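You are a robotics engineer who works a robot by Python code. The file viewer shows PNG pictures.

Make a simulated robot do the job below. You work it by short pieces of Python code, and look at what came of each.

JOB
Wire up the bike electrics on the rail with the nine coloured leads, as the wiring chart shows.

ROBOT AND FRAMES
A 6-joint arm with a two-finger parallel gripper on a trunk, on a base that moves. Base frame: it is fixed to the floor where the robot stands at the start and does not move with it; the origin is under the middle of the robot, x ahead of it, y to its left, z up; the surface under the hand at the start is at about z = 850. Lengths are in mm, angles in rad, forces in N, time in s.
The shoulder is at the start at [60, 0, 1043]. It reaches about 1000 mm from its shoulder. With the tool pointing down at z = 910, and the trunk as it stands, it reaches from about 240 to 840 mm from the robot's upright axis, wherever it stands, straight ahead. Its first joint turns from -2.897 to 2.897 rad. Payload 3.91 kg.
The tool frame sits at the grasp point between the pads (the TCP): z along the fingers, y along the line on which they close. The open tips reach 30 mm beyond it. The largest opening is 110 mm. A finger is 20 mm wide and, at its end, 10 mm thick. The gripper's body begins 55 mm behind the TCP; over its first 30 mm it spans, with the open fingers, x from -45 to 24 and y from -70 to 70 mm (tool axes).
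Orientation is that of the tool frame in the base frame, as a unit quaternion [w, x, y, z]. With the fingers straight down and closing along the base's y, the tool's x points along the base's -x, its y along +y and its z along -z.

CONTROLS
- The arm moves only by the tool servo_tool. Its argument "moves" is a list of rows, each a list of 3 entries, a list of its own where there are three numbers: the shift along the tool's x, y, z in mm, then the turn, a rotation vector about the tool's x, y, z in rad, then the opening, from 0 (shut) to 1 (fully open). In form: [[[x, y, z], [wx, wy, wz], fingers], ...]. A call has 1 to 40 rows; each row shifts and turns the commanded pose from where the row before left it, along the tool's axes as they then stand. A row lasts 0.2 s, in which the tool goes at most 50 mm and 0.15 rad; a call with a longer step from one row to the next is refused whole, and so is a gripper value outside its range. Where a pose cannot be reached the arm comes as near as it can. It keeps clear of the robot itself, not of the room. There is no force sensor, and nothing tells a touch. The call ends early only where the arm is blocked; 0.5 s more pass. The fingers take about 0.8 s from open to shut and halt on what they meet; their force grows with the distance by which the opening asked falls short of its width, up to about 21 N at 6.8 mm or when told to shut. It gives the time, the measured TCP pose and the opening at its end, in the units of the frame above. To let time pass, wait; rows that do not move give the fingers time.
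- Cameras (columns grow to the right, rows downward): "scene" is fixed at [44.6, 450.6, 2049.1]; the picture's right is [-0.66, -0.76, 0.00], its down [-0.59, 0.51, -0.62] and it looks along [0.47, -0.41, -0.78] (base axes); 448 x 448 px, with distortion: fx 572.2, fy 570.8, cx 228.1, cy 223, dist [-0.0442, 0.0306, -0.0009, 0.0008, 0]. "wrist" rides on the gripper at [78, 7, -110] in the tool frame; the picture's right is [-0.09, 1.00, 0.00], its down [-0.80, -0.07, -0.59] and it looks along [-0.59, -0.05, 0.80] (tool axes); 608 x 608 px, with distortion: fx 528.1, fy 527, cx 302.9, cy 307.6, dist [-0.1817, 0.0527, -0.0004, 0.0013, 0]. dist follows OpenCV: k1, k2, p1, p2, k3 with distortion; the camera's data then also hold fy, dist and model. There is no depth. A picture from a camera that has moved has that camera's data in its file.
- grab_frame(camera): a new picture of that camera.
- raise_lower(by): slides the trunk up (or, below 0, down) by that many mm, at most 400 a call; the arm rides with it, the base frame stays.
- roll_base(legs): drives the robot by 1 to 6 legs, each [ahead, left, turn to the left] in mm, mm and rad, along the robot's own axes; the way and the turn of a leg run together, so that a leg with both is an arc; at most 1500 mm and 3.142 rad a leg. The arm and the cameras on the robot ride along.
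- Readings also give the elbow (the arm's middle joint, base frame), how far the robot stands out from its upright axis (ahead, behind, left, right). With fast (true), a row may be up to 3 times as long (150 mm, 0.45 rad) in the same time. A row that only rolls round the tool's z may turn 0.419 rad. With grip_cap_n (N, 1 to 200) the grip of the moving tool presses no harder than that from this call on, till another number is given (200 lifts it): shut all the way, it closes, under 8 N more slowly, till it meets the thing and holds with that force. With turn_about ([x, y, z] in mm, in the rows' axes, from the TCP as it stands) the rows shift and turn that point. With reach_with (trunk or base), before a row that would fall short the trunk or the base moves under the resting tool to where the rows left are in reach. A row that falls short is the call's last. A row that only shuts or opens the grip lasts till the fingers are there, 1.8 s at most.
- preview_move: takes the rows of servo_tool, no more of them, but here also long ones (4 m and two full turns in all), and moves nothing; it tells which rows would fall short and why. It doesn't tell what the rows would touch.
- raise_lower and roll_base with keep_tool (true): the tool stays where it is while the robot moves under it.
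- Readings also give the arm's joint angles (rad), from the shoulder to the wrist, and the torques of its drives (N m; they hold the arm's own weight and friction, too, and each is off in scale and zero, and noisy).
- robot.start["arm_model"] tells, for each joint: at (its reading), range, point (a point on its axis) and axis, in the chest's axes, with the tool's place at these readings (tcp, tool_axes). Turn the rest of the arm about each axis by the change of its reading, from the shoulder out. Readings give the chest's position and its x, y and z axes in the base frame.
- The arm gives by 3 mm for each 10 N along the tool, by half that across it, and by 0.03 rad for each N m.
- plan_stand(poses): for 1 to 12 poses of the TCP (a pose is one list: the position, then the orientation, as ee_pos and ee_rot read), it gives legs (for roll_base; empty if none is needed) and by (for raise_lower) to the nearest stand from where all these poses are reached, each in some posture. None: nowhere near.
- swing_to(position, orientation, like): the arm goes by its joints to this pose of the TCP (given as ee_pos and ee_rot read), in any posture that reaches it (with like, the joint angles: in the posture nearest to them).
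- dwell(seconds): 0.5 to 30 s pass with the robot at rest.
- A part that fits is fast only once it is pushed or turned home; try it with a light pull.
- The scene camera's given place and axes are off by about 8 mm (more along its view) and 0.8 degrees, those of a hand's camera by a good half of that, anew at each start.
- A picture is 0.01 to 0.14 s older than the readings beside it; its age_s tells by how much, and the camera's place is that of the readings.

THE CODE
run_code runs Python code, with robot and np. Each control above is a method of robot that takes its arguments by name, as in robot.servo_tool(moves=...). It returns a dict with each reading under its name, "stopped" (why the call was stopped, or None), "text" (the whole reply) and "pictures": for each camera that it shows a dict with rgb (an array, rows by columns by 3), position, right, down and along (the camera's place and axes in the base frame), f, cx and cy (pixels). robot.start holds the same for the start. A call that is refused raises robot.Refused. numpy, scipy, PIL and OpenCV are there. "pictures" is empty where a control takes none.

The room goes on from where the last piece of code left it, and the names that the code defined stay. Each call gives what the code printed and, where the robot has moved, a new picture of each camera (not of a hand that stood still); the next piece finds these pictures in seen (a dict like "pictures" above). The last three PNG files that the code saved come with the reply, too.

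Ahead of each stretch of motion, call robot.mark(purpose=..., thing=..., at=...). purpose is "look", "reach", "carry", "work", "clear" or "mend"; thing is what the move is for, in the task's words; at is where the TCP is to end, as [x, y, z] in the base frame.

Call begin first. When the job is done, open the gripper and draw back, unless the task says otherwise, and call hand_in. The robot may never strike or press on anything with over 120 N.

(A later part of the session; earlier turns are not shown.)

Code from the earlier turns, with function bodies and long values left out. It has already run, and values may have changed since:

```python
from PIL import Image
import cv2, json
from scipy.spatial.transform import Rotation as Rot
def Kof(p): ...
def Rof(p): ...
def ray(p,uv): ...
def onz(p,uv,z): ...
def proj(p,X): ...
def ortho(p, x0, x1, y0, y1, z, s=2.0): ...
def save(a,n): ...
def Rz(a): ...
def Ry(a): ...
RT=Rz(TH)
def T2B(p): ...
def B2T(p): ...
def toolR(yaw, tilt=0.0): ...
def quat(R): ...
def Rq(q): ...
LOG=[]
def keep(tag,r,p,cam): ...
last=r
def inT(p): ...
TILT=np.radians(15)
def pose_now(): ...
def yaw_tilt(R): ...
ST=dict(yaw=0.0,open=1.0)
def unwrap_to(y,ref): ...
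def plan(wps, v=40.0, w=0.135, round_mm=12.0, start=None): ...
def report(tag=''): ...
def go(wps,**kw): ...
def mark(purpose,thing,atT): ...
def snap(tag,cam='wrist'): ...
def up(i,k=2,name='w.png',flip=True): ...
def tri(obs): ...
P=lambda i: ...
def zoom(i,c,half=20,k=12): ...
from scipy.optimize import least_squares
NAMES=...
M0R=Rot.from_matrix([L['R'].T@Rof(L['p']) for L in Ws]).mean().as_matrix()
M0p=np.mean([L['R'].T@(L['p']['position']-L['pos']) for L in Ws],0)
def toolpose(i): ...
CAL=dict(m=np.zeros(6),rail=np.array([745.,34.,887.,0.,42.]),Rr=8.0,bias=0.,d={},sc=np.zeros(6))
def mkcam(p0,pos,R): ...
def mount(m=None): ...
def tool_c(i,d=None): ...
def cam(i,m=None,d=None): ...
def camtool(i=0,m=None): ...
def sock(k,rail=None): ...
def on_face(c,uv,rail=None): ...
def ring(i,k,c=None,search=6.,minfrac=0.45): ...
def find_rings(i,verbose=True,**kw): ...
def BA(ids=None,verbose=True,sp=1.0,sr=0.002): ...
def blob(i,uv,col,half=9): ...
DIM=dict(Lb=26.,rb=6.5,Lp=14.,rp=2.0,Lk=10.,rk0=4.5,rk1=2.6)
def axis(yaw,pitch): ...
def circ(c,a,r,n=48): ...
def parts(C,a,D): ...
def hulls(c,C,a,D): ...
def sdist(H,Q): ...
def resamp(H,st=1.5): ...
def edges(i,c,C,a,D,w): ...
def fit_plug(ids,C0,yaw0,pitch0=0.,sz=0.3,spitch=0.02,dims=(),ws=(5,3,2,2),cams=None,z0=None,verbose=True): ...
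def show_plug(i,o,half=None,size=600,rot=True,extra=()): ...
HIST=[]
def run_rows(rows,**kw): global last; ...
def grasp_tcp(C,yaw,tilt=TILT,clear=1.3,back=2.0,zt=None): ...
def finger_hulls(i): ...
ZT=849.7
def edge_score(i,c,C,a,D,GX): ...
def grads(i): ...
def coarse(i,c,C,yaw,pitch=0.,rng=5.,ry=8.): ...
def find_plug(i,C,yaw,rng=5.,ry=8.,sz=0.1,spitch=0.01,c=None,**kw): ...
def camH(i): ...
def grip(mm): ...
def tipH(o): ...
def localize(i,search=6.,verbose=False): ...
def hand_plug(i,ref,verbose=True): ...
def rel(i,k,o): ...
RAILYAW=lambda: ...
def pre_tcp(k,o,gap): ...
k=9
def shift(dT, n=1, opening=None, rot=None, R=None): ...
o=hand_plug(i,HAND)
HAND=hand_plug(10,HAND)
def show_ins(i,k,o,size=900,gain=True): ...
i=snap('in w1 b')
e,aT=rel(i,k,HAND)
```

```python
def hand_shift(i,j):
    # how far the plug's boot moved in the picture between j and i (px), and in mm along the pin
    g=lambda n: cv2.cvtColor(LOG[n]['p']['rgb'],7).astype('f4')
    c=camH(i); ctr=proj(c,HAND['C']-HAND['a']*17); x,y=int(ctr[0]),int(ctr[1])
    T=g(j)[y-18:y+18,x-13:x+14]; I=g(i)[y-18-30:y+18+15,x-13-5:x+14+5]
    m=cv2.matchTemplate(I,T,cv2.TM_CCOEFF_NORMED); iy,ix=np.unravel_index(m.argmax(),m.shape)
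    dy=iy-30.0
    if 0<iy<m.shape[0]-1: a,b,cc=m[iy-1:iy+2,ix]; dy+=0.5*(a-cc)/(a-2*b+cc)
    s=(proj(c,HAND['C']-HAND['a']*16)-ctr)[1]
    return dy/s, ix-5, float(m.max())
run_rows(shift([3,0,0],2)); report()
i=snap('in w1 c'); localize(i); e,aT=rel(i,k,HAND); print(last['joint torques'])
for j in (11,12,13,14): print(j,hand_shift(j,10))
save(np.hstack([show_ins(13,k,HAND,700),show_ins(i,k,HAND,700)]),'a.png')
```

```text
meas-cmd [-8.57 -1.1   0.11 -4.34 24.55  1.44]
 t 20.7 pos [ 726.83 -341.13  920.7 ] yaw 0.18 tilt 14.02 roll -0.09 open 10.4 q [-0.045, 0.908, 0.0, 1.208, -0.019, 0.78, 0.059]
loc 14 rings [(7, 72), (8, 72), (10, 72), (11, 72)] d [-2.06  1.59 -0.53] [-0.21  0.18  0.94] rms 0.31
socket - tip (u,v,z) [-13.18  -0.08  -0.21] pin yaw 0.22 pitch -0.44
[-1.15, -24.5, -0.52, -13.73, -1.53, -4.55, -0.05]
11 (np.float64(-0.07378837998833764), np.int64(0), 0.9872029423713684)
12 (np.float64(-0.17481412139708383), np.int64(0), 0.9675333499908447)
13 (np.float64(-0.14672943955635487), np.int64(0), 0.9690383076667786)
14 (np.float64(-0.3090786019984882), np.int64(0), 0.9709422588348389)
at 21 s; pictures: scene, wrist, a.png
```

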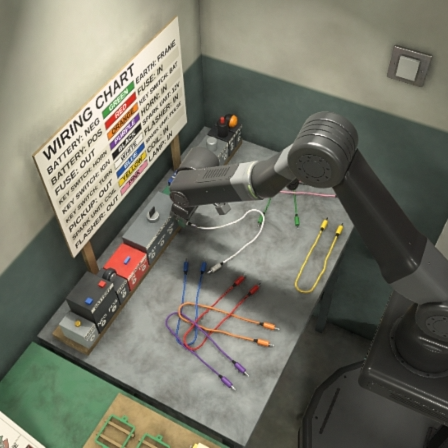

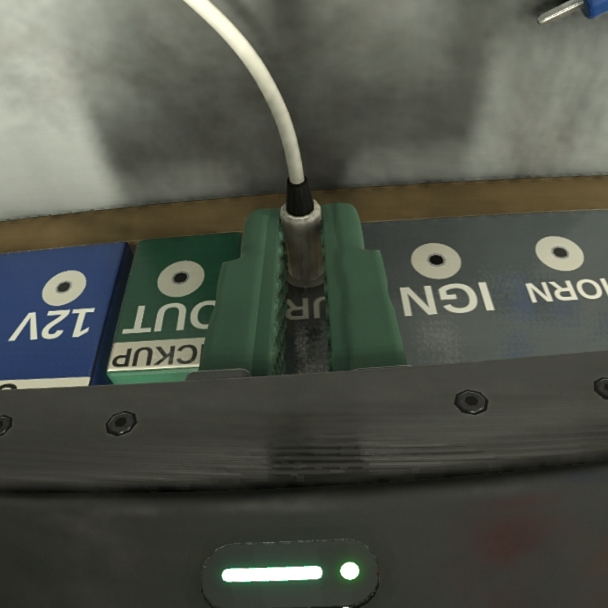

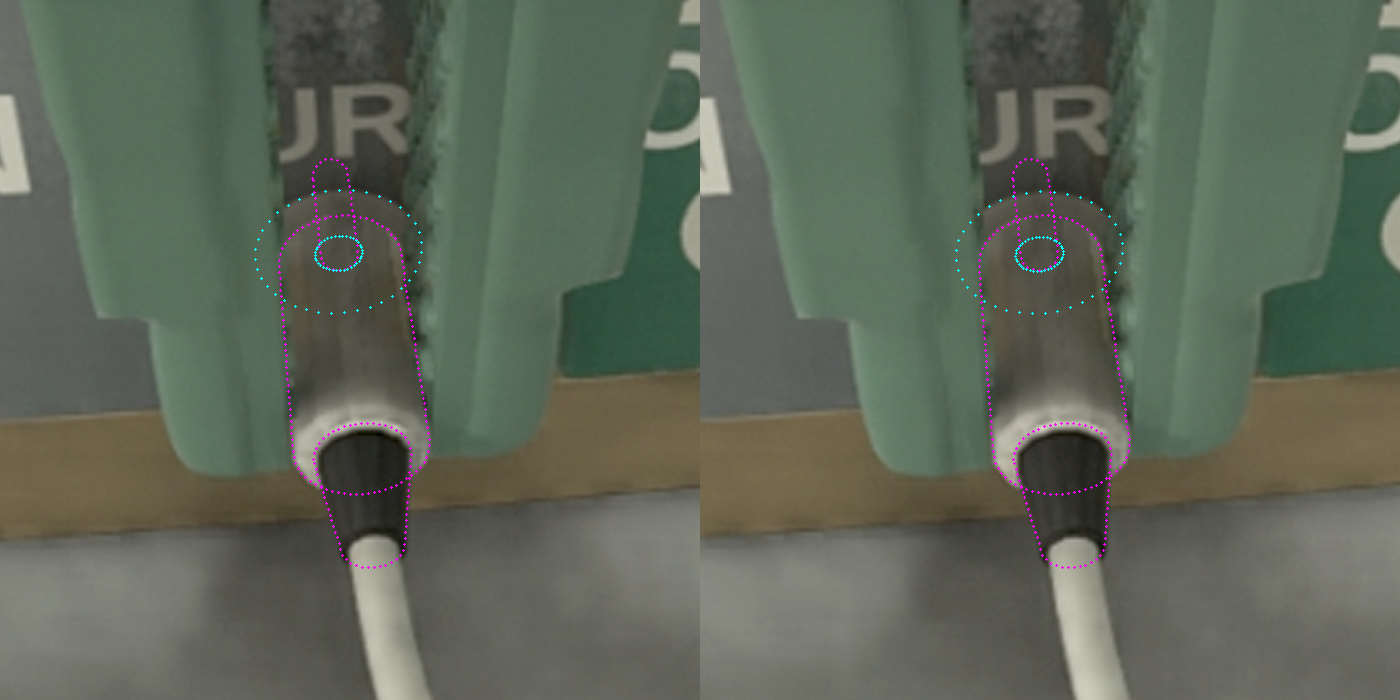

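```python
mark('work','light pull on the white plug',pre_tcp(9,HAND,-12))
run_rows(shift([-10.2,0,0],3)); report()
i=snap('pull w1'); localize(i); e,aT=rel(i,k,HAND); print(last['joint torques'],hand_shift(i,10))
sc=keep('x',last,robot.grab_frame(camera='scene')['pictures']['scene'],'scene')
save(ortho(cam(sc),330,900,-760,80,856,1.7),'a.png')
```

```text
meas-cmd [ 1.09 -1.12 -0.24 -6.18  2.45 -0.45]
 t 21.6 pos [ 726.3  -341.13  920.1 ] yaw 0.07 tilt 15.28 roll -0.19 open 10.4 q [-0.047, 0.895, 0.0, 1.237, -0.024, 0.742, 0.065]
loc 15 rings [(7, 72), (8, 72), (10, 72), (11, 72)] d [-0.84  1.02  0.67] [-0.52  0.57  2.54] rms 0.29
socket - tip (u,v,z) [-13.14  -0.13  -0.31] pin yaw 0.20 pitch 0.75
[-1.06, -23.25, -0.65, -3.9, -0.41, 0.47, -0.07] (np.float64(-0.33848665107107967), np.int64(0), 0.9716030955314636)
at 22 s; pictures: scene, wrist, a.png
```

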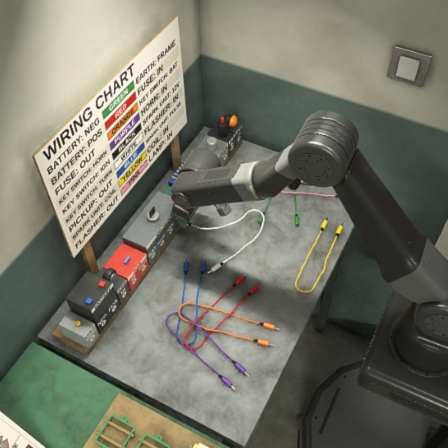

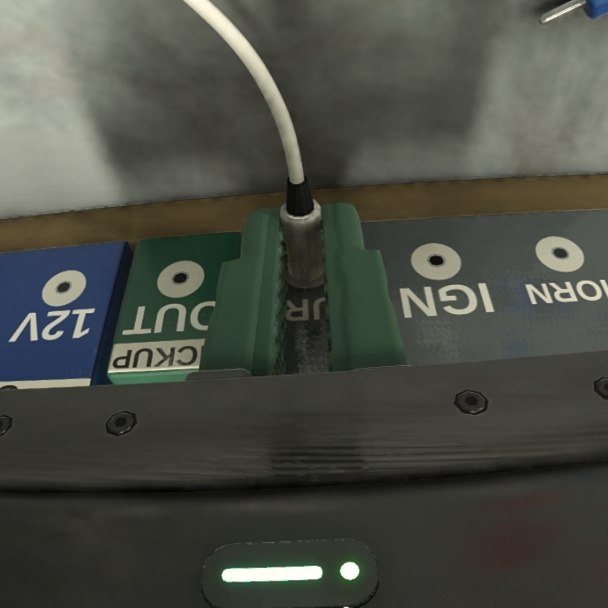

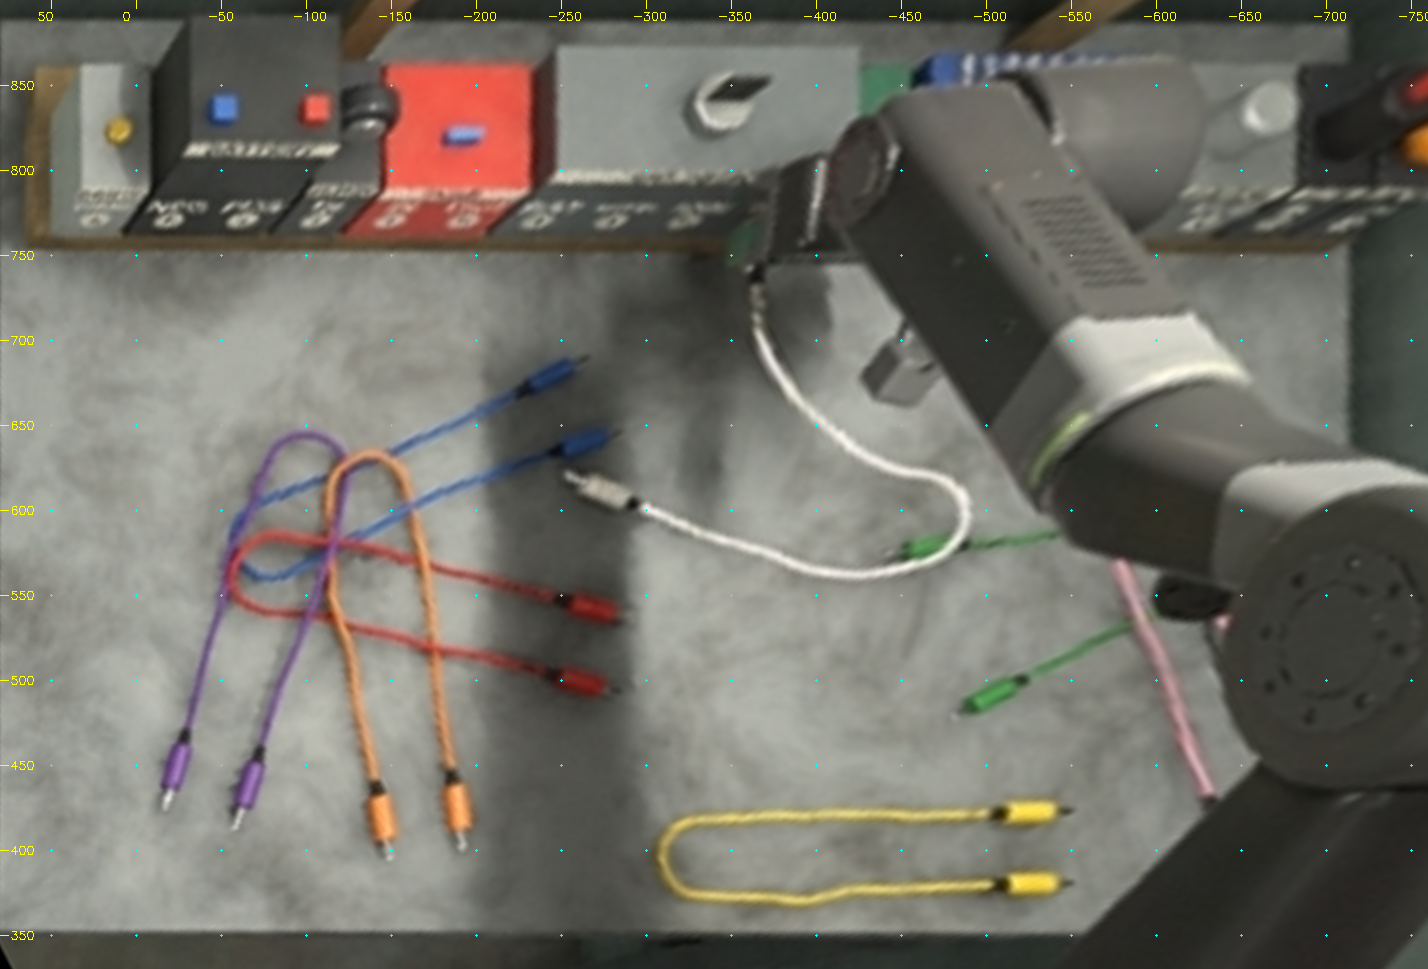

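```python
def toolpose(i):
    L=LOG[i]; p=inT(L['p']); R=Rof(p)@M0R.T; pos=p['position']-R@M0p
    if i>=4:
        pos=0.35*pos+0.65*B2T(L['pos']); R=Rot.from_matrix([R,RT.T@L['R']]).mean().as_matrix()
    return pos,R
def scene_now():
    return keep('scene',last,robot.grab_frame(camera='scene')['pictures']['scene'],'scene')
def overview(i=None,name='b.png',s=1.5):
    i=scene_now() if i is None else i
    save(ortho(cam(i),330,800,-740,90,856,s),name); return i
def release(open_mm=23):
    p,R=pose_now(); mark('clear','let go of the plug',p+[-15,0,35]); grip(open_mm)
def hover(C,yaw,thing,via=(),opening=28,h=45,from_socket=True,v=40.,tilt=None):
    tilt=TILT if tilt is None else tilt
    G=grasp_tcp(C,yaw,tilt); H=G+[0,0,h]; p,R=pose_now(); wp=[]
    if from_socket:
        y0=ST['yaw']; o0=ST['open']*110
        wp=[(p+[-3,0,20],y0,TILT,o0),(p+[-22,0,38],y0+np.clip(yaw-y0,-.08,.08),TILT,o0)]
    wp+=list(via)+[(H,yaw,tilt,opening)]
    rows,_=plan(wp,v=v,round_mm=6); t=robot.preview_move(moves=rows[:40])['text']
    if 'every row' not in t: print(t); raise RuntimeError('reach')
    mark('reach',thing,G); go(wp,v=v,round_mm=6)
    i=snap('hover '+thing); return i
def local_ortho(i,C,half=60,s=6):
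    return ortho(cam(i),C[0]-half,C[0]+half,C[1]-half,C[1]+half,ZT+6,s)
def grasp_view(i,o,opening=26,back=2.,size=720):
    # the fitted plug and the fingers' footprints, drawn into the wrist picture
    a=axis(o['yaw'],0); l=np.array([-a[1],a[0],0]); ex=[]
    for sg in (-1,1):
        Q=np.array([o['C']+a*(x-back)+l*sg*(opening/2+y) for x,y in ((-10,0),(10,0),(10,10),(-10,10))]); Q[:,2]=ZT+3
        ex.append(resamp(proj(cam(i),Q),2))
    return (255*(show_plug(i,o,size=size,half=110,extra=ex)/255)**0.8).astype('u1')
for j in (4,5,7,10,11): CAL['d'].pop(j,None)
XP=BA(ids=[0,2,4,5,7,10,11,12,15])
print(onz(cam(sc),blob(sc,(186.5,267),None,9),856),XP['blue1'])
release()
i=hover([605,-276],np.radians(62),'white lead, second plug',opening=24)
o=find_plug(i,[605,-276,ZT+6],np.radians(62),rng=10,ry=12)
save(grasp_view(i,o,22),'a.png')
```

```text
rms 0.3493252104302834 mount [-0.28 -1.47 -3.72] [-4.24 -5.76 -1.03] sd [0.44 0.36 1.08] [0.95 1.56 1.75]
rail [749.06  35.91 892.75] ang mrad -4.19 sp 41.923 sd [0.87 0.8  1.13 0.   0.07] Rr,bias,fw,fz [ 8.08  0.03  9.2  29.65]
scene [ 4.85 -0.88 -4.77] [11.11 -4.39 -3.73]
  0 [0.19 0.03 0.39] [ 0.56 -0.38 -0.89]
  2 [ 0.31 -0.49 -0.01] [-0.48 -0.33 -0.57]
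  4 [-0.27  0.31  0.5 ] [ 0.57 -0.12  0.8 ]
  5 [ 0.13  0.09 -0.61] [-0.21  0.46 -1.02]
  7 [ 0.99 -1.66 -0.46] [-0.24 -0.45 -1.08]
  10 [-0.73  0.32  0.09] [ 0.7  -0.24  0.35]
  11 [0.37 0.25 0.38] [-0.45 -0.35 -0.33]
  12 [-0.39  0.64  0.22] [0.17 0.59 1.51]
  15 [-0.63  0.16 -0.46] [-0.09 -0.17  1.36]
[ 675.31 -242.62  856.  ] [ 675.04 -242.72  857.3 ]
   meas-cmd [-1.75  0.42 -2.14 -6.55  0.5  -0.5 ]
opening 22.8
   meas-cmd [-4.94 -1.22 -1.21 -3.78  0.87 -3.21]
go(10) t 25.0 pos [ 597.47 -285.86  928.6 ] yaw 61.85 tilt 15.13 roll 0.09 open 22.8 q [-0.065, 0.712, 0.0, 1.515, 0.316, 0.798, -1.222]
   err [-3.22 -1.76  1.24]
plug [ 606.84 -272.73  855.7 ] yaw 66.4 pitch 0.2 {} n 149 rms 0.39
at 25 s; pictures: scene, wrist, a.png
```

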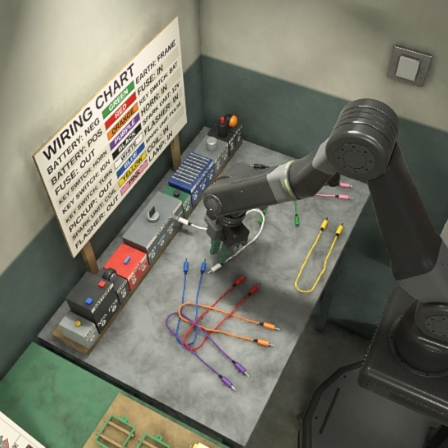

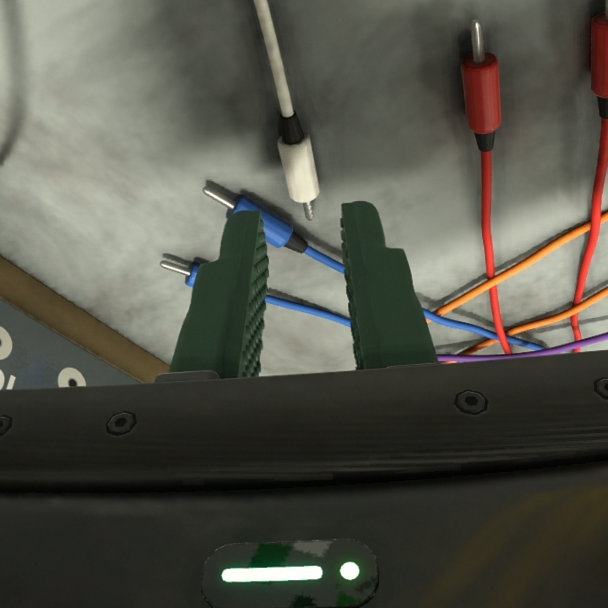

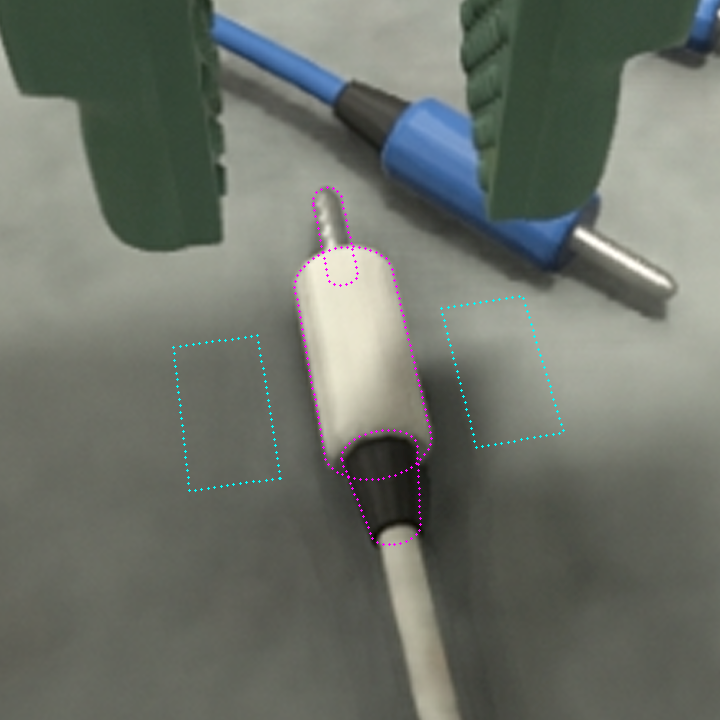

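```python
def fit_hand(i,ref,free_lat=False,verbose=True):
    # plug in the shut fingers: along-pin shift and pitch are free, the rest is held by priors
    c=camH(i); GX=grads(i); GX['mask'][:]=False; best=(-1,)
    piv=ref['C']-ref['a']*2
    for dx in np.arange(-3,3.01,0.5):
        for dp in np.radians(np.arange(-8,8.1,2)):
            a=axis(ref['yaw'],ref['pitch']+dp); C=piv+a*(2+dx)
            sc=edge_score(i,c,C,a,DIM,GX)*(1-0.004*abs(dx)-0.15*abs(dp))
            if sc>best[0]: best=(sc,C,ref['pitch']+dp)
    x=np.r_[best[1],ref['yaw'],best[2]]; sl=(0.5,0.02) if free_lat else (0.08,0.003)
    for w in (2.5,2):
        Es=edges(i,c,x[:3],axis(x[3],x[4]),DIM,w)
        def f(x):
            res=[[(x[2]-ref['C'][2])/0.05,(x[1]-ref['C'][1])/sl[0],(x[3]-ref['yaw'])/sl[1],(x[4]-ref['pitch'])/0.03]]
            for H,E in zip(hulls(c,x[:3],axis(x[3],x[4]),DIM),Es):
                if len(E): d=sdist(H,E)[0]/0.5; res.append(0.6*np.sign(d)*np.sqrt(np.log1p(d*d)))
            return np.concatenate(res)
        r=least_squares(f,x,x_scale=[1,1,1,.05,.05]); x=r.x
    if verbose: print('in hand',x[:3],'yaw %.1f pitch %.1f'%tuple(np.degrees(x[3:5])),'n',len(r.fun),'rms %.2f'%np.sqrt(np.mean(r.fun**2)))
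    return dict(C=x[:3],yaw=x[3],pitch=x[4],a=axis(x[3],x[4]),D=dict(DIM),cams={i:c})
def take(i,o,thing,opening=24,back=2.0,yaw=None):
    global HAND,IG
    yaw=unwrap_to(o['yaw'] if yaw is None else yaw,ST['yaw'])
    G=grasp_tcp(o['C'],yaw,back=back); mark('reach',thing,G)
    go([(G+[0,0,16],yaw,TILT,opening),(G,yaw,TILT,opening)],start=tool_c(i),v=20,round_mm=4)
    grip(0); IG=snap('grip '+thing)
    ref=dict(C=np.array([6.6+back,-0.05,-26.7]),yaw=0.,pitch=0.,a=axis(0,0))
    HAND=fit_hand(IG,ref,free_lat=True)
    return 8.5<last['opening']<12
def carry(k,thing,via=(),lift=25,gap=9,v=35.,appr=(-30,0,22),dyaw=0.):
    global IP
    p0,_=pose_now(); y0=ST['yaw']; Pp=pre_tcp(k,HAND,gap); yr=RAILYAW()
    wp=([(p0+[0,0,lift],y0,TILT,0)] if lift else [])+[(np.array(p,float),np.radians(y),TILT,0) for p,y in via]+[(Pp+appr,yr+np.radians(dyaw),TILT,0),(Pp,yr,TILT,0)]
    rows,_=plan(wp,v=v,round_mm=7); t=robot.preview_move(moves=rows[:40])['text']
    if 'every row' not in t: print(t); raise RuntimeError('reach')
    mark('carry',thing+' to '+NAMES[k],pre_tcp(k,HAND,-13)); go(wp,v=v,round_mm=7)
    return measure(k)
def measure(k):
    global IP,HAND2
    IP=snap('pre %d'%k); localize(IP); print('boot shift',np.round(hand_shift(IP,IG),2))
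    HAND2=fit_hand(IP,HAND); return rel(IP,k,HAND2)
def pair(k,name='a.png'):
    a=(255*(show_plug(IG,HAND,size=560,half=105)/255)**0.65).astype('u1')
    save(np.hstack([a,show_ins(IP,k,HAND2,560)]),name)
if take(i,o,'white lead, second plug',22):
    k=14; e,aT=carry(k,'white lead',via=[([595,-330,955],55),([610,-470,965],20)])
    pair(k)
```

```text
meas-cmd [-2.43 -1.02 -1.46 -9.68  3.04 -0.83]
go(4) t 26.2 pos [ 604.58 -280.58  882.3 ] yaw 66.49 tilt 14.62 roll -0.04 open 22.8 q [-0.072, 0.808, 0.0, 1.499, 0.339, 0.74, -1.326]
   err [ 1.42  0.55 -0.06]
   meas-cmd [-2.03  0.   -1.66 -9.68  3.04 -0.83]
opening 10.8
in hand [  6.31  -0.13 -26.7 ] yaw 0.5 pitch 0.3 n 71 rms 0.38
   meas-cmd [-0.34 -0.24 -1.97  2.47  1.46  0.32]
go(13) t 30.6 pos [ 706.65 -551.46  916.7 ] yaw -0.17 tilt 15.09 roll 0.70 open 10.8 q [0.311, 0.955, 0.0, 1.091, 0.119, 0.848, -0.368]
   err [ 1.81 -0.51 -2.64]
loc 19 rings [(12, 72), (13, 72), (14, 42), (15, 58), (16, 72)] d [ 0.23  0.59 -0.03] [-0.7  -1.26  0.06] rms 0.29
boot shift [-0.34  0.    0.88]
in hand [  6.28  -0.13 -26.7 ] yaw 0.4 pitch 0.5 n 94 rms 0.26
socket - tip (u,v,z) [ 6.7  -0.09  2.21] pin yaw 0.17 pitch 0.66
at 31 s; pictures: scene, wrist, a.png
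```

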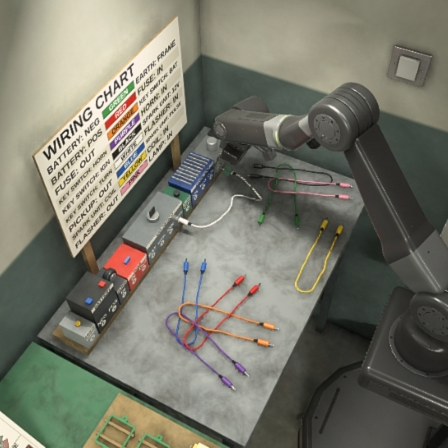

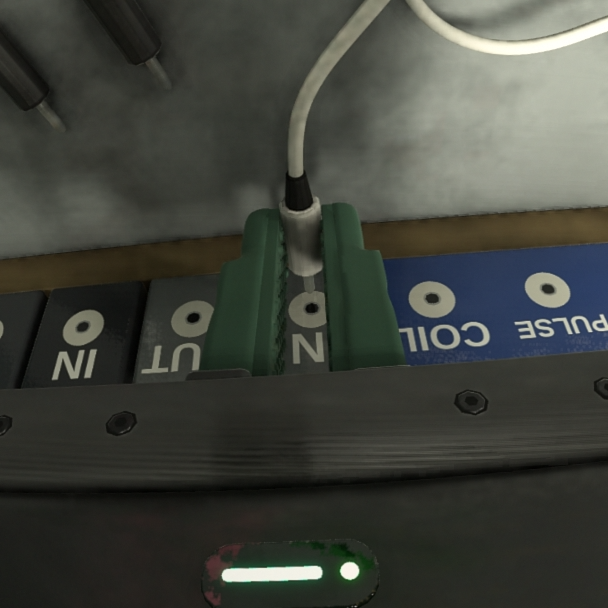

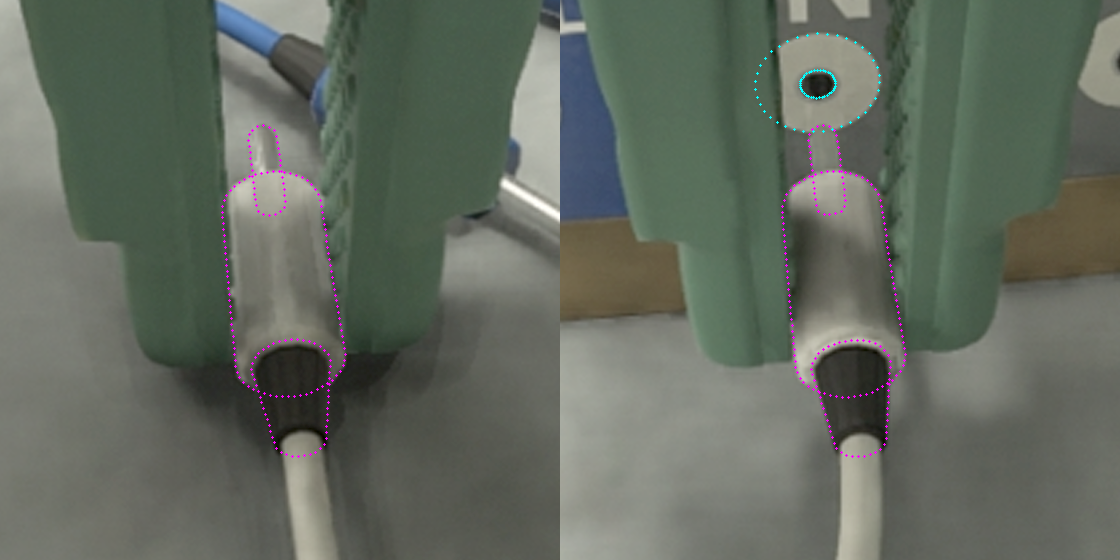

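```python
def tip_model():
    o=dict(HAND2); p=o['pitch']-np.radians(0.4); o['a']=axis(o['yaw'],p); return o
DONE={}
def insert(k,thing,dz=0.,depth=20.5):
    global IP
    o=tip_model(); e,_=rel(IP,k,o); e[2]+=dz
    mark('work','press the %s plug into %s'%(thing,NAMES[k]),pre_tcp(k,o,-13))
    for it in range(2):
        if max(abs(e[1]),abs(e[2]))<0.8 and e[0]<6: break
        run_rows(shift([max(e[0]-2.5,0),e[1],e[2]],2 if e[0]>5 else 1))
        IP=snap('near %d'%k); localize(IP); e,_=rel(IP,k,o); e[2]+=dz
    t0=last['joint torques'][5]
    run_rows(shift([e[0]-1,e[1],e[2]],1)+shift([4,0,0],2)+shift([depth+1-4,0,0],4))
    i=snap('home %d'%k); localize(i); e1,_=rel(i,k,o); sh=hand_shift(i,IP)
    d1=-e1[0]+sh[0]; print('PRESSED depth %.2f slip %.2f (%.2f) wrist torque %.2f'%(d1,sh[0],sh[2],last['joint torques'][5]-t0))
    if d1<12.2 or abs(sh[0])>2.5: print('NOT HOME'); save(show_ins(i,k,o,600),'a.png'); return False
    mark('work','light pull on the %s plug'%thing,pre_tcp(k,o,-12))
    run_rows(shift([-(depth+e1[0]+1.7),0,0],3))
    j=snap('pull %d'%k); localize(j); e2,_=rel(j,k,o); sh=hand_shift(j,IP); d2=-e2[0]+sh[0]
    print('PULLED depth %.2f slip %.2f wrist torque %.2f'%(d2,sh[0],last['joint torques'][5]-t0))
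    DONE[k]=dict(thing=thing,d1=d1,d2=d2,res=e2,ig=IG)
    return d2>d1-0.6
ok=insert(14,'white'); print(ok)
sc=overview()
```

```text
socket - tip (u,v,z) [ 6.7  -0.1   2.39] pin yaw 0.17 pitch 0.26
   meas-cmd [-0.23 -0.97 -0.77  2.47  1.46  0.32]
loc 20 rings [(12, 72), (13, 72), (14, 20), (15, 72), (16, 72)] d [-0.11  0.35 -0.72] [ 0.3   0.2  -0.62] rms 0.32
socket - tip (u,v,z) [ 3.25  0.48 -0.54] pin yaw 0.19 pitch 0.17
   meas-cmd [-7.54 -0.55  0.04  1.02 17.87  4.17]
loc 21 rings [(12, 72), (13, 72), (15, 72), (16, 72)] d [-0.32  0.36 -0.56] [-0.5   0.21 -1.99] rms 0.36
socket - tip (u,v,z) [-13.05  -0.18  -0.45] pin yaw 0.31 pitch -0.76
PRESSED depth 13.05 slip 0.00 (0.96) wrist torque -3.48
   meas-cmd [ 0.54  0.26 -0.5  -3.74  0.62 -0.51]
loc 22 rings [(12, 72), (13, 72), (15, 72), (16, 72)] d [ 0.42  0.47 -0.22] [-0.23  0.52 -0.1 ] rms 0.32
socket - tip (u,v,z) [-13.    -0.23  -0.58] pin yaw 0.26 pitch 0.24
PULLED depth 12.95 slip -0.05 wrist torque 0.74
True
at 34 s; pictures: scene, wrist, b.png
```

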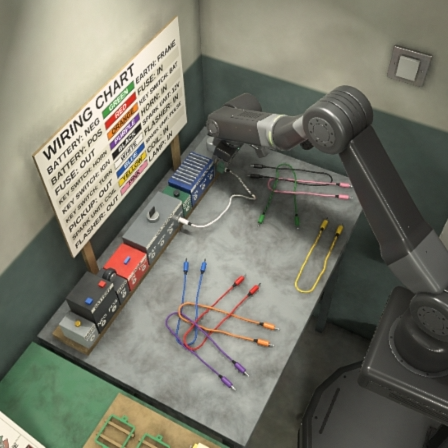

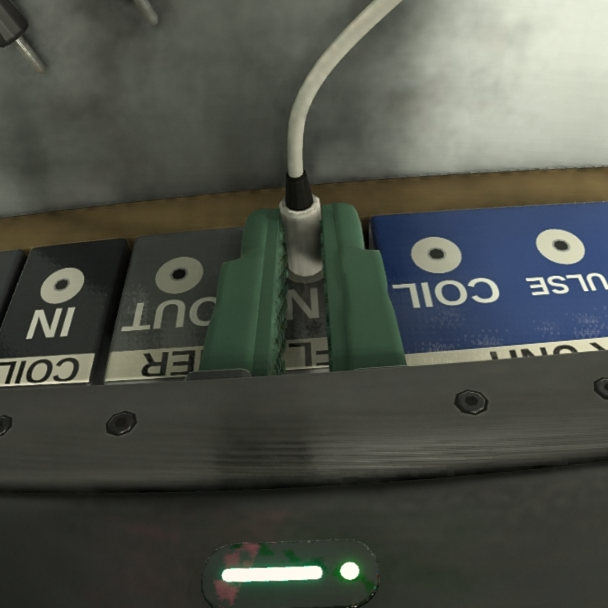

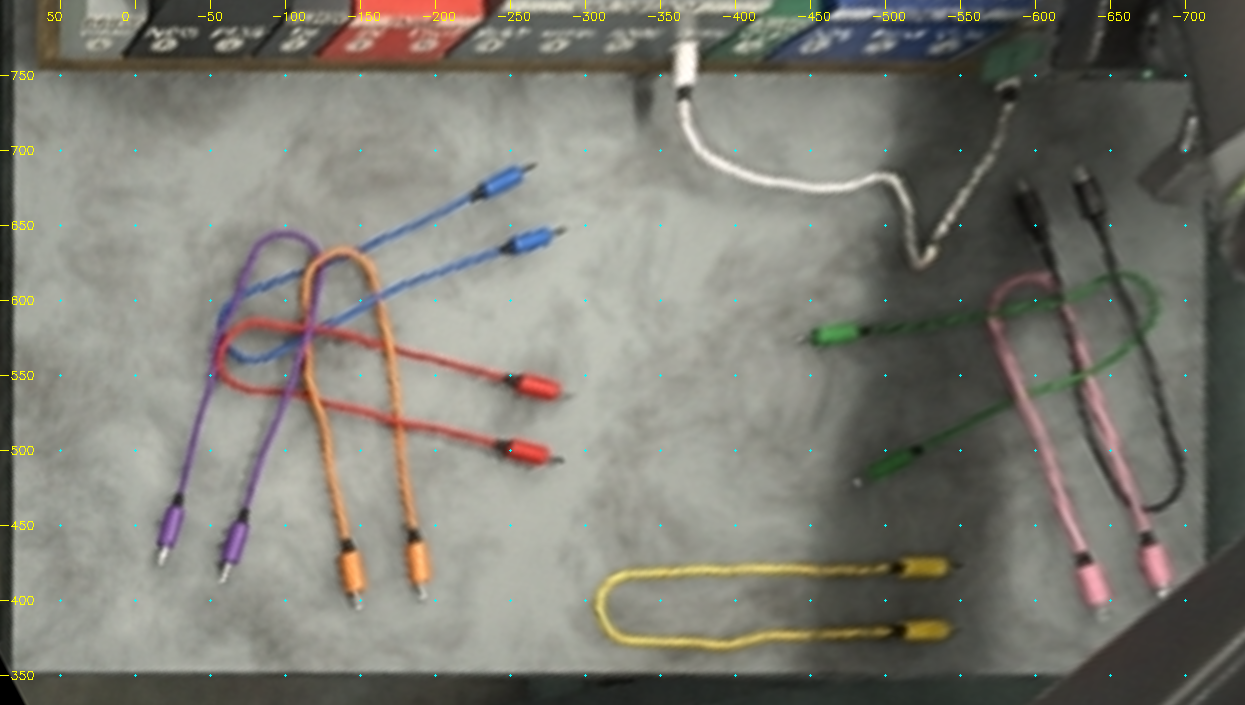

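```python
o=find_plug(5,[662,-635,ZT+6],np.radians(15),rng=6); print(o['C'])
release()
i=hover(o['C'],o['yaw'],'black lead, first plug',opening=26,h=50)
o=find_plug(i,o['C'],o['yaw'],rng=6,ry=8)
save(grasp_view(i,o,24,back=3,size=560),'a.png')
```

```text
plug [ 662.75 -635.1   855.7 ] yaw 17.5 pitch -0.0 {} n 73 rms 0.31
[ 662.75 -635.1   855.7 ]
   meas-cmd [-1.97  0.16  0.2   0.63  3.81  2.07]
opening 22.8
   meas-cmd [ 0.47 -0.3  -0.74  2.47  2.22 -2.53]
go(5) t 36.2 pos [ 656.21 -638.16  931.2 ] yaw 17.22 tilt 15.12 roll 0.07 open 25.6 q [0.492, 0.944, 0.0, 1.047, 0.225, 0.972, -0.902]
   err [ 2.21 -0.31 -1.16]
plug [ 664.38 -635.19  855.68] yaw 16.2 pitch -0.4 {} n 164 rms 0.50
at 36 s; pictures: scene, wrist, a.png
```

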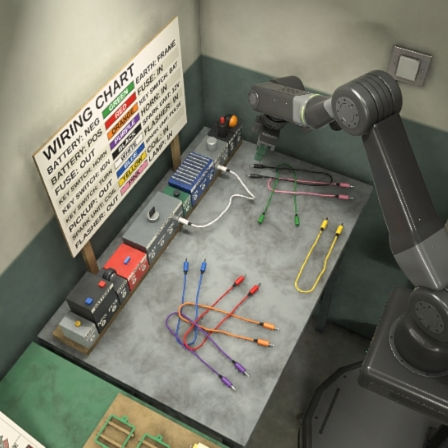

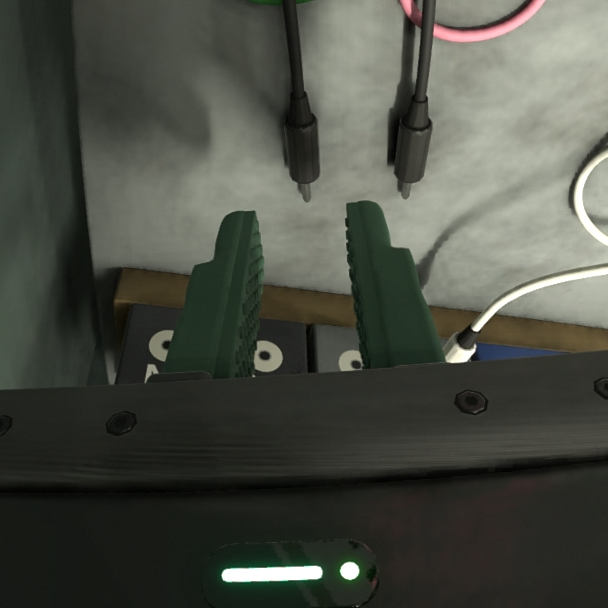

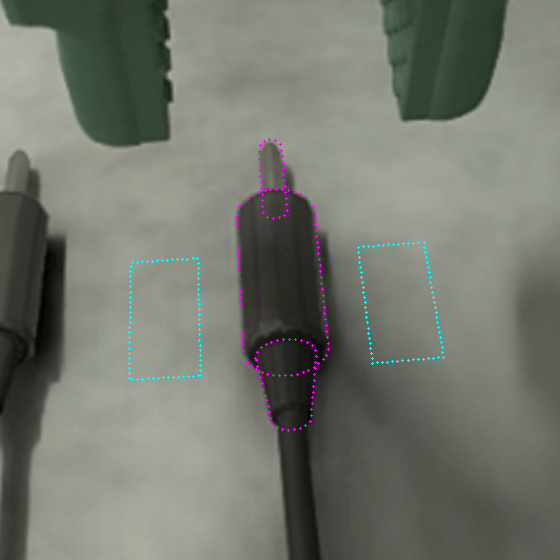

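```python
if take(i,o,'black lead, first plug',24,back=3.0):
    k=11; e,aT=carry(k,'black lead',via=[([625,-590,965],22),([615,-470,975],20)],lift=35,appr=(-28,0,30))
    pair(k)
sc=overview()
```

```text
meas-cmd [-0.83 -0.65 -0.73 -2.91  0.87  0.48]
go(4) t 37.6 pos [ 653.37 -638.02  882.4 ] yaw 16.34 tilt 15.08 roll -0.28 open 24.7 q [0.492, 1.005, 0.0, 1.079, 0.234, 0.876, -0.909]
   err [-1.25  0.02  0.04]
   meas-cmd [-2.79 -1.28 -1.13 -0.84  2.77  0.81]
opening 10.8
in hand [ 11.14  -0.16 -26.7 ] yaw 0.0 pitch -2.7 n 72 rms 0.44
   meas-cmd [-3.64  1.37 -1.24  0.9   0.88  2.94]
go(12) t 41.3 pos [ 699.78 -422.35  920.9 ] yaw -0.12 tilt 15.11 roll 0.10 open 10.8 q [0.098, 0.867, 0.0, 1.278, 0.037, 0.733, -0.115]
   err [-0.78  2.58  0.21]
loc 26 rings [(10, 72), (11, 52), (12, 55), (13, 72)] d [ 0.46 -0.47 -0.63] [-0.19 -1.06 -1.37] rms 0.27
boot shift [1.31 1.   0.76]
in hand [ 10.99  -0.17 -26.7 ] yaw 0.1 pitch -2.6 n 79 rms 0.31
socket - tip (u,v,z) [ 9.49 -1.53  0.52] pin yaw -0.13 pitch -2.46
at 41 s; pictures: scene, wrist, a.png, b.png
```

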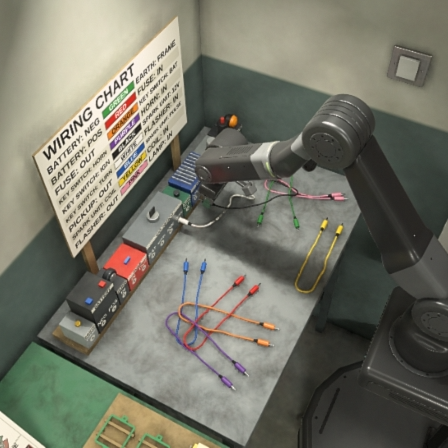

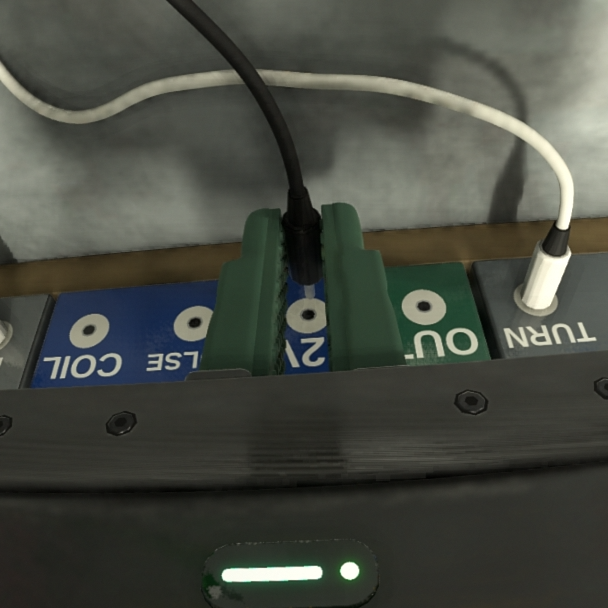

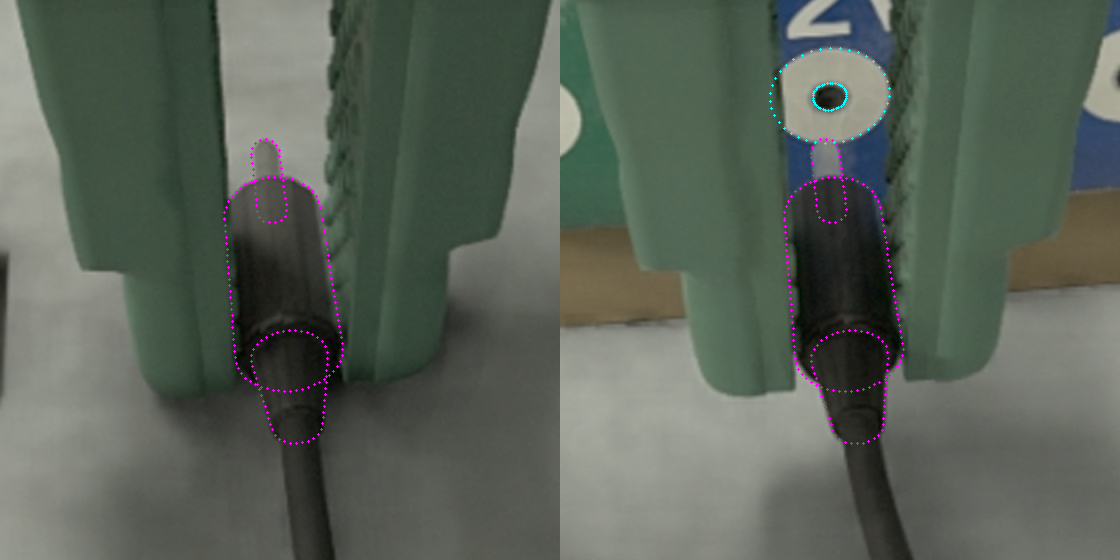

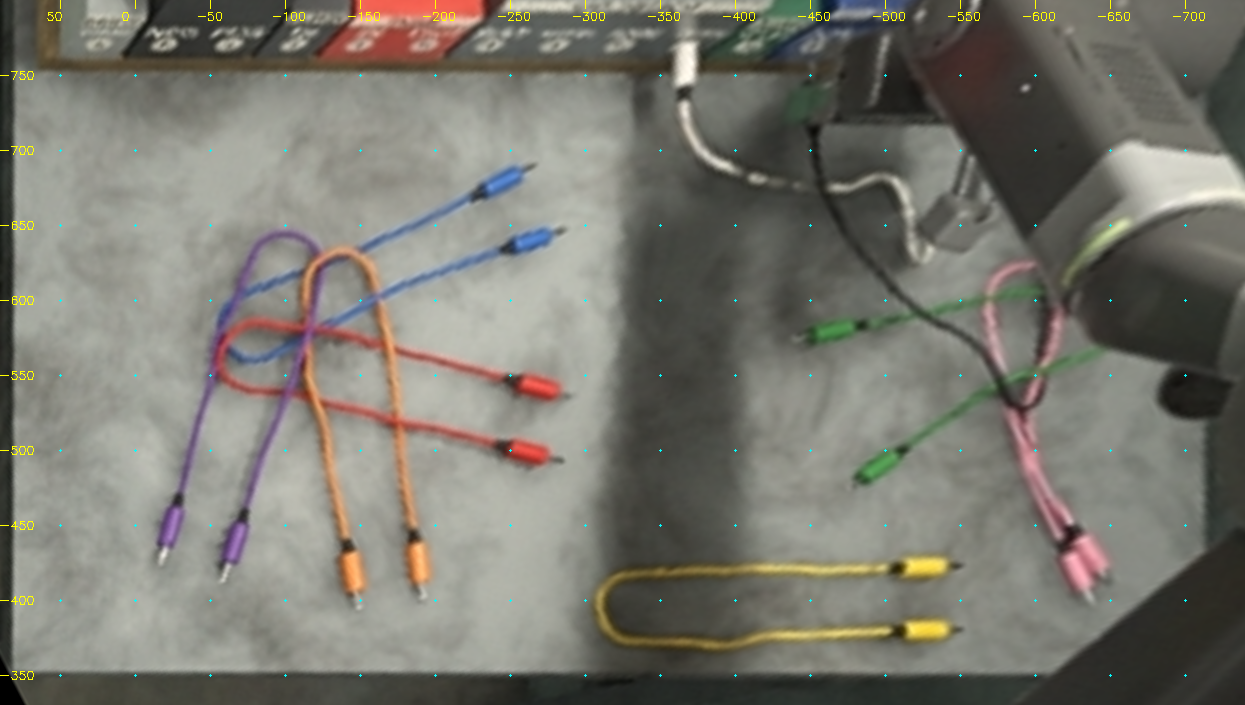

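```python
print(IG,IP,[ (n,LOG[n]['tag']) for n in range(22,len(LOG))])
def variants(i,specs,size=460,half=75,g=0.45):
    ims=[]
    for x,z,p in specs:
        o=dict(C=np.array([x,-0.16,z]),a=axis(0,np.radians(p)),D=DIM,cams={i:camH(i)})
        im=show_plug(i,o,size=size,half=half); ims.append((255*(im/255)**g).astype('u1'))
    return np.hstack(ims)
def match_tip(z,p,ref):
    c=camH(IP); t=proj(c,tipH(ref)-ref['a']*1.8)[1]
    r=least_squares(lambda x:proj(c,np.array([x[0],-0.16,z])+axis(0,np.radians(p))*(26.45-1.8))[1]-t,[11.]); return r.x[0]
specs=[(match_tip(z,p,HAND2),z,p) for z,p in ((-26.7,-2.6),(-25.6,-5),(-25,-7.5))]; print(specs)
save(np.vstack([variants(IG,specs),variants(IP,specs)]),'a.png')
```

```text
25 26 [(22, 'pull 14'), (23, 'scene'), (24, 'hover black lead, first plug'), (25, 'grip black lead, first plug'), (26, 'pre 11'), (27, 'scene')]
[(np.float64(10.995849913247758), -26.7, -2.6), (np.float64(10.979923732463755), -25.6, -5), (np.float64(11.663809805641144), -25, -7.5)]
at 41 s; pictures: a.png
```

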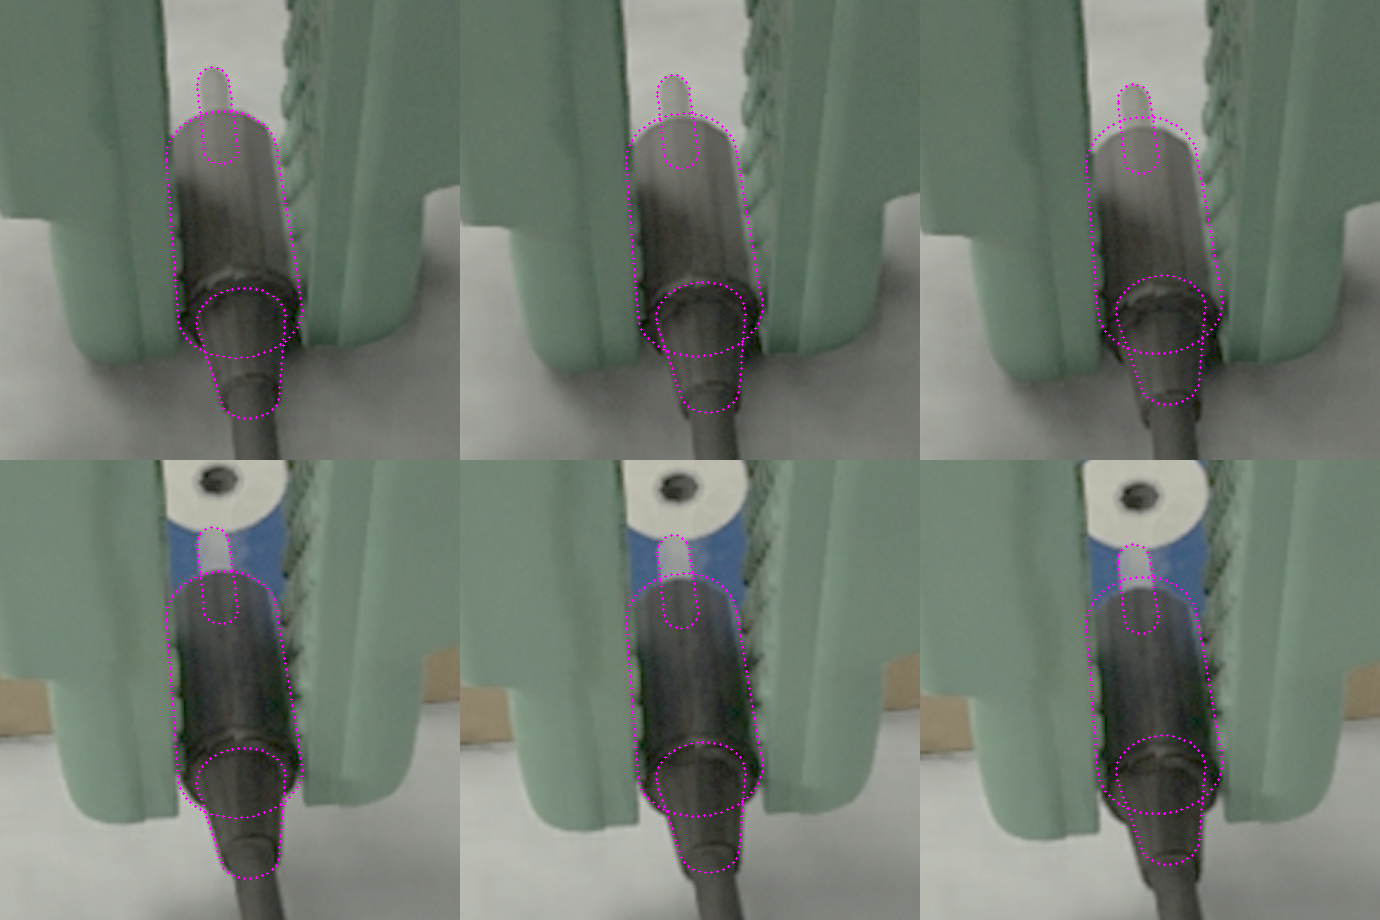

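```python
ZH=-27.1
def fit_hand(i,ref,free_lat=False,verbose=True,rest=None):
    rest=free_lat if rest is None else rest
    c=camH(i); GX=grads(i); GX['mask'][:]=False; best=(-1,)
    piv=ref['C']-ref['a']*2
    for dx in np.arange(-3.5,3.51,0.5):
        for dp in np.radians(np.arange(-8,8.1,2)):
            a=axis(ref['yaw'],ref['pitch']+dp); C=piv+a*(2+dx)
            if rest: C[2]=ref['C'][2]+12*abs(np.sin(dp))
            sc=edge_score(i,c,C,a,DIM,GX)*(1-0.004*abs(dx)-0.15*abs(dp))
            if sc>best[0]: best=(sc,C,ref['pitch']+dp)
    x=np.r_[best[1],ref['yaw'],best[2]]; sl=(0.5,0.02) if free_lat else (0.08,0.003)
    for w in (2.5,2):
        Es=edges(i,c,x[:3],axis(x[3],x[4]),DIM,w)
        def f(x):
            z0=ref['C'][2]+(12*(np.hypot(x[4],0.01)-0.01) if rest else 0)
            res=[[(x[2]-z0)/0.05,(x[1]-ref['C'][1])/sl[0],(x[3]-ref['yaw'])/sl[1],(x[4]-ref['pitch'])/0.02]]
            for H,E in zip(hulls(c,x[:3],axis(x[3],x[4]),DIM),Es):
                if len(E): d=sdist(H,E)[0]/0.5; res.append(0.6*np.sign(d)*np.sqrt(np.log1p(d*d)))
            return np.concatenate(res)
        r=least_squares(f,x,x_scale=[1,1,1,.05,.05]); x=r.x
    o=dict(C=x[:3],yaw=x[3],pitch=x[4],a=axis(x[3],x[4]),D=dict(DIM),cams={i:c})
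    if verbose: print('in hand',x[:3],'yaw %.1f pitch %.1f'%tuple(np.degrees(x[3:5])),'tip',tipH(o),'n',len(r.fun),'rms %.2f'%np.sqrt(np.mean(r.fun**2)))
    return o
def href(x): return dict(C=np.array([x,-0.1,ZH]),yaw=0.,pitch=0.,a=axis(0,0))
for ig,ip,ih,k,x in ((9,10,15,9,8.5),(18,19,22,14,6.5)):
    h=fit_hand(ig,href(x),True); h2=fit_hand(ip,h); rel(ih,k,h2)
HAND=fit_hand(IG,href(10.5),True); HAND2=fit_hand(IP,HAND)
def tip_model():
    o=dict(HAND2); return o
def take(i,o,thing,opening=24,back=2.5,yaw=None):
    global HAND,IG
    yaw=unwrap_to(o['yaw'] if yaw is None else yaw,ST['yaw'])
    G=grasp_tcp(o['C'],yaw,back=back); mark('reach',thing,G)
    go([(G+[0,0,16],yaw,TILT,opening),(G,yaw,TILT,opening)],start=tool_c(i),v=20,round_mm=4)
    grip(0); IG=snap('grip '+thing)
    HAND=fit_hand(IG,href(6.8+back),free_lat=True)
    return 8.5<last['opening']<12
ok=insert(11,'black'); print(ok)
sc=scene_now(); Image.fromarray(LOG[sc]['p']['rgb']).crop((170,120,370,260)).resize((1200,840),Image.LANCZOS).save('b.png')
```

```text
in hand [  8.93  -0.09 -27.03] yaw -0.1 pitch 0.7 tip [ 35.37  -0.12 -26.7 ] n 83 rms 0.46
in hand [  8.77  -0.13 -27.02] yaw 0.0 pitch 0.6 tip [ 35.21  -0.13 -26.73] n 81 rms 0.37
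socket - tip (u,v,z) [-13.6   -0.09   0.06] pin yaw 0.13 pitch 0.95
in hand [  6.63  -0.15 -27.06] yaw 0.4 pitch 0.5 tip [ 33.07   0.05 -26.81] n 69 rms 0.37
in hand [  6.62  -0.15 -27.05] yaw 0.4 pitch 0.7 tip [ 33.07   0.06 -26.71] n 96 rms 0.29
socket - tip (u,v,z) [-13.34  -0.21  -0.53] pin yaw 0.26 pitch 0.89
in hand [ 11.17  -0.17 -26.82] yaw 0.1 pitch -1.8 tip [ 37.6   -0.14 -27.67] n 72 rms 0.46
in hand [ 11.08  -0.18 -26.82] yaw 0.1 pitch -2.3 tip [ 37.51  -0.13 -27.88] n 79 rms 0.31
socket - tip (u,v,z) [ 9.4  -1.54  0.51] pin yaw -0.09 pitch -2.17
   meas-cmd [-3.2   0.83 -0.95  0.9   0.88  2.94]
loc 28 rings [(10, 72), (11, 36), (12, 63), (13, 72)] d [ 0.74 -0.48 -1.34] [-1.25 -0.8  -0.16] rms 0.33
socket - tip (u,v,z) [1.28 0.34 0.36] pin yaw -0.07 pitch -2.20
   meas-cmd [-8.61 -0.68 -2.73  2.39 19.29  2.39]
loc 29 rings [(10, 72), (12, 71), (13, 72)] d [ 0.14  0.65 -0.05] [-0.98 -0.3  -0.17] rms 0.33
socket - tip (u,v,z) [-13.58   0.09   0.55] pin yaw -0.01 pitch -3.23
PRESSED depth 13.27 slip -0.31 (0.93) wrist torque -3.61
   meas-cmd [-0.36 -0.55 -2.96  1.12  4.87  6.94]
loc 30 rings [(10, 72), (12, 72), (13, 72)] d [0.21 0.66 0.06] [-0.25 -0.06 -2.08] rms 0.34
socket - tip (u,v,z) [-13.57   0.09   0.39] pin yaw -0.01 pitch -2.40
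PULLED depth 13.30 slip -0.27 wrist torque -0.21
True
at 45 s; pictures: scene, wrist, b.png
```

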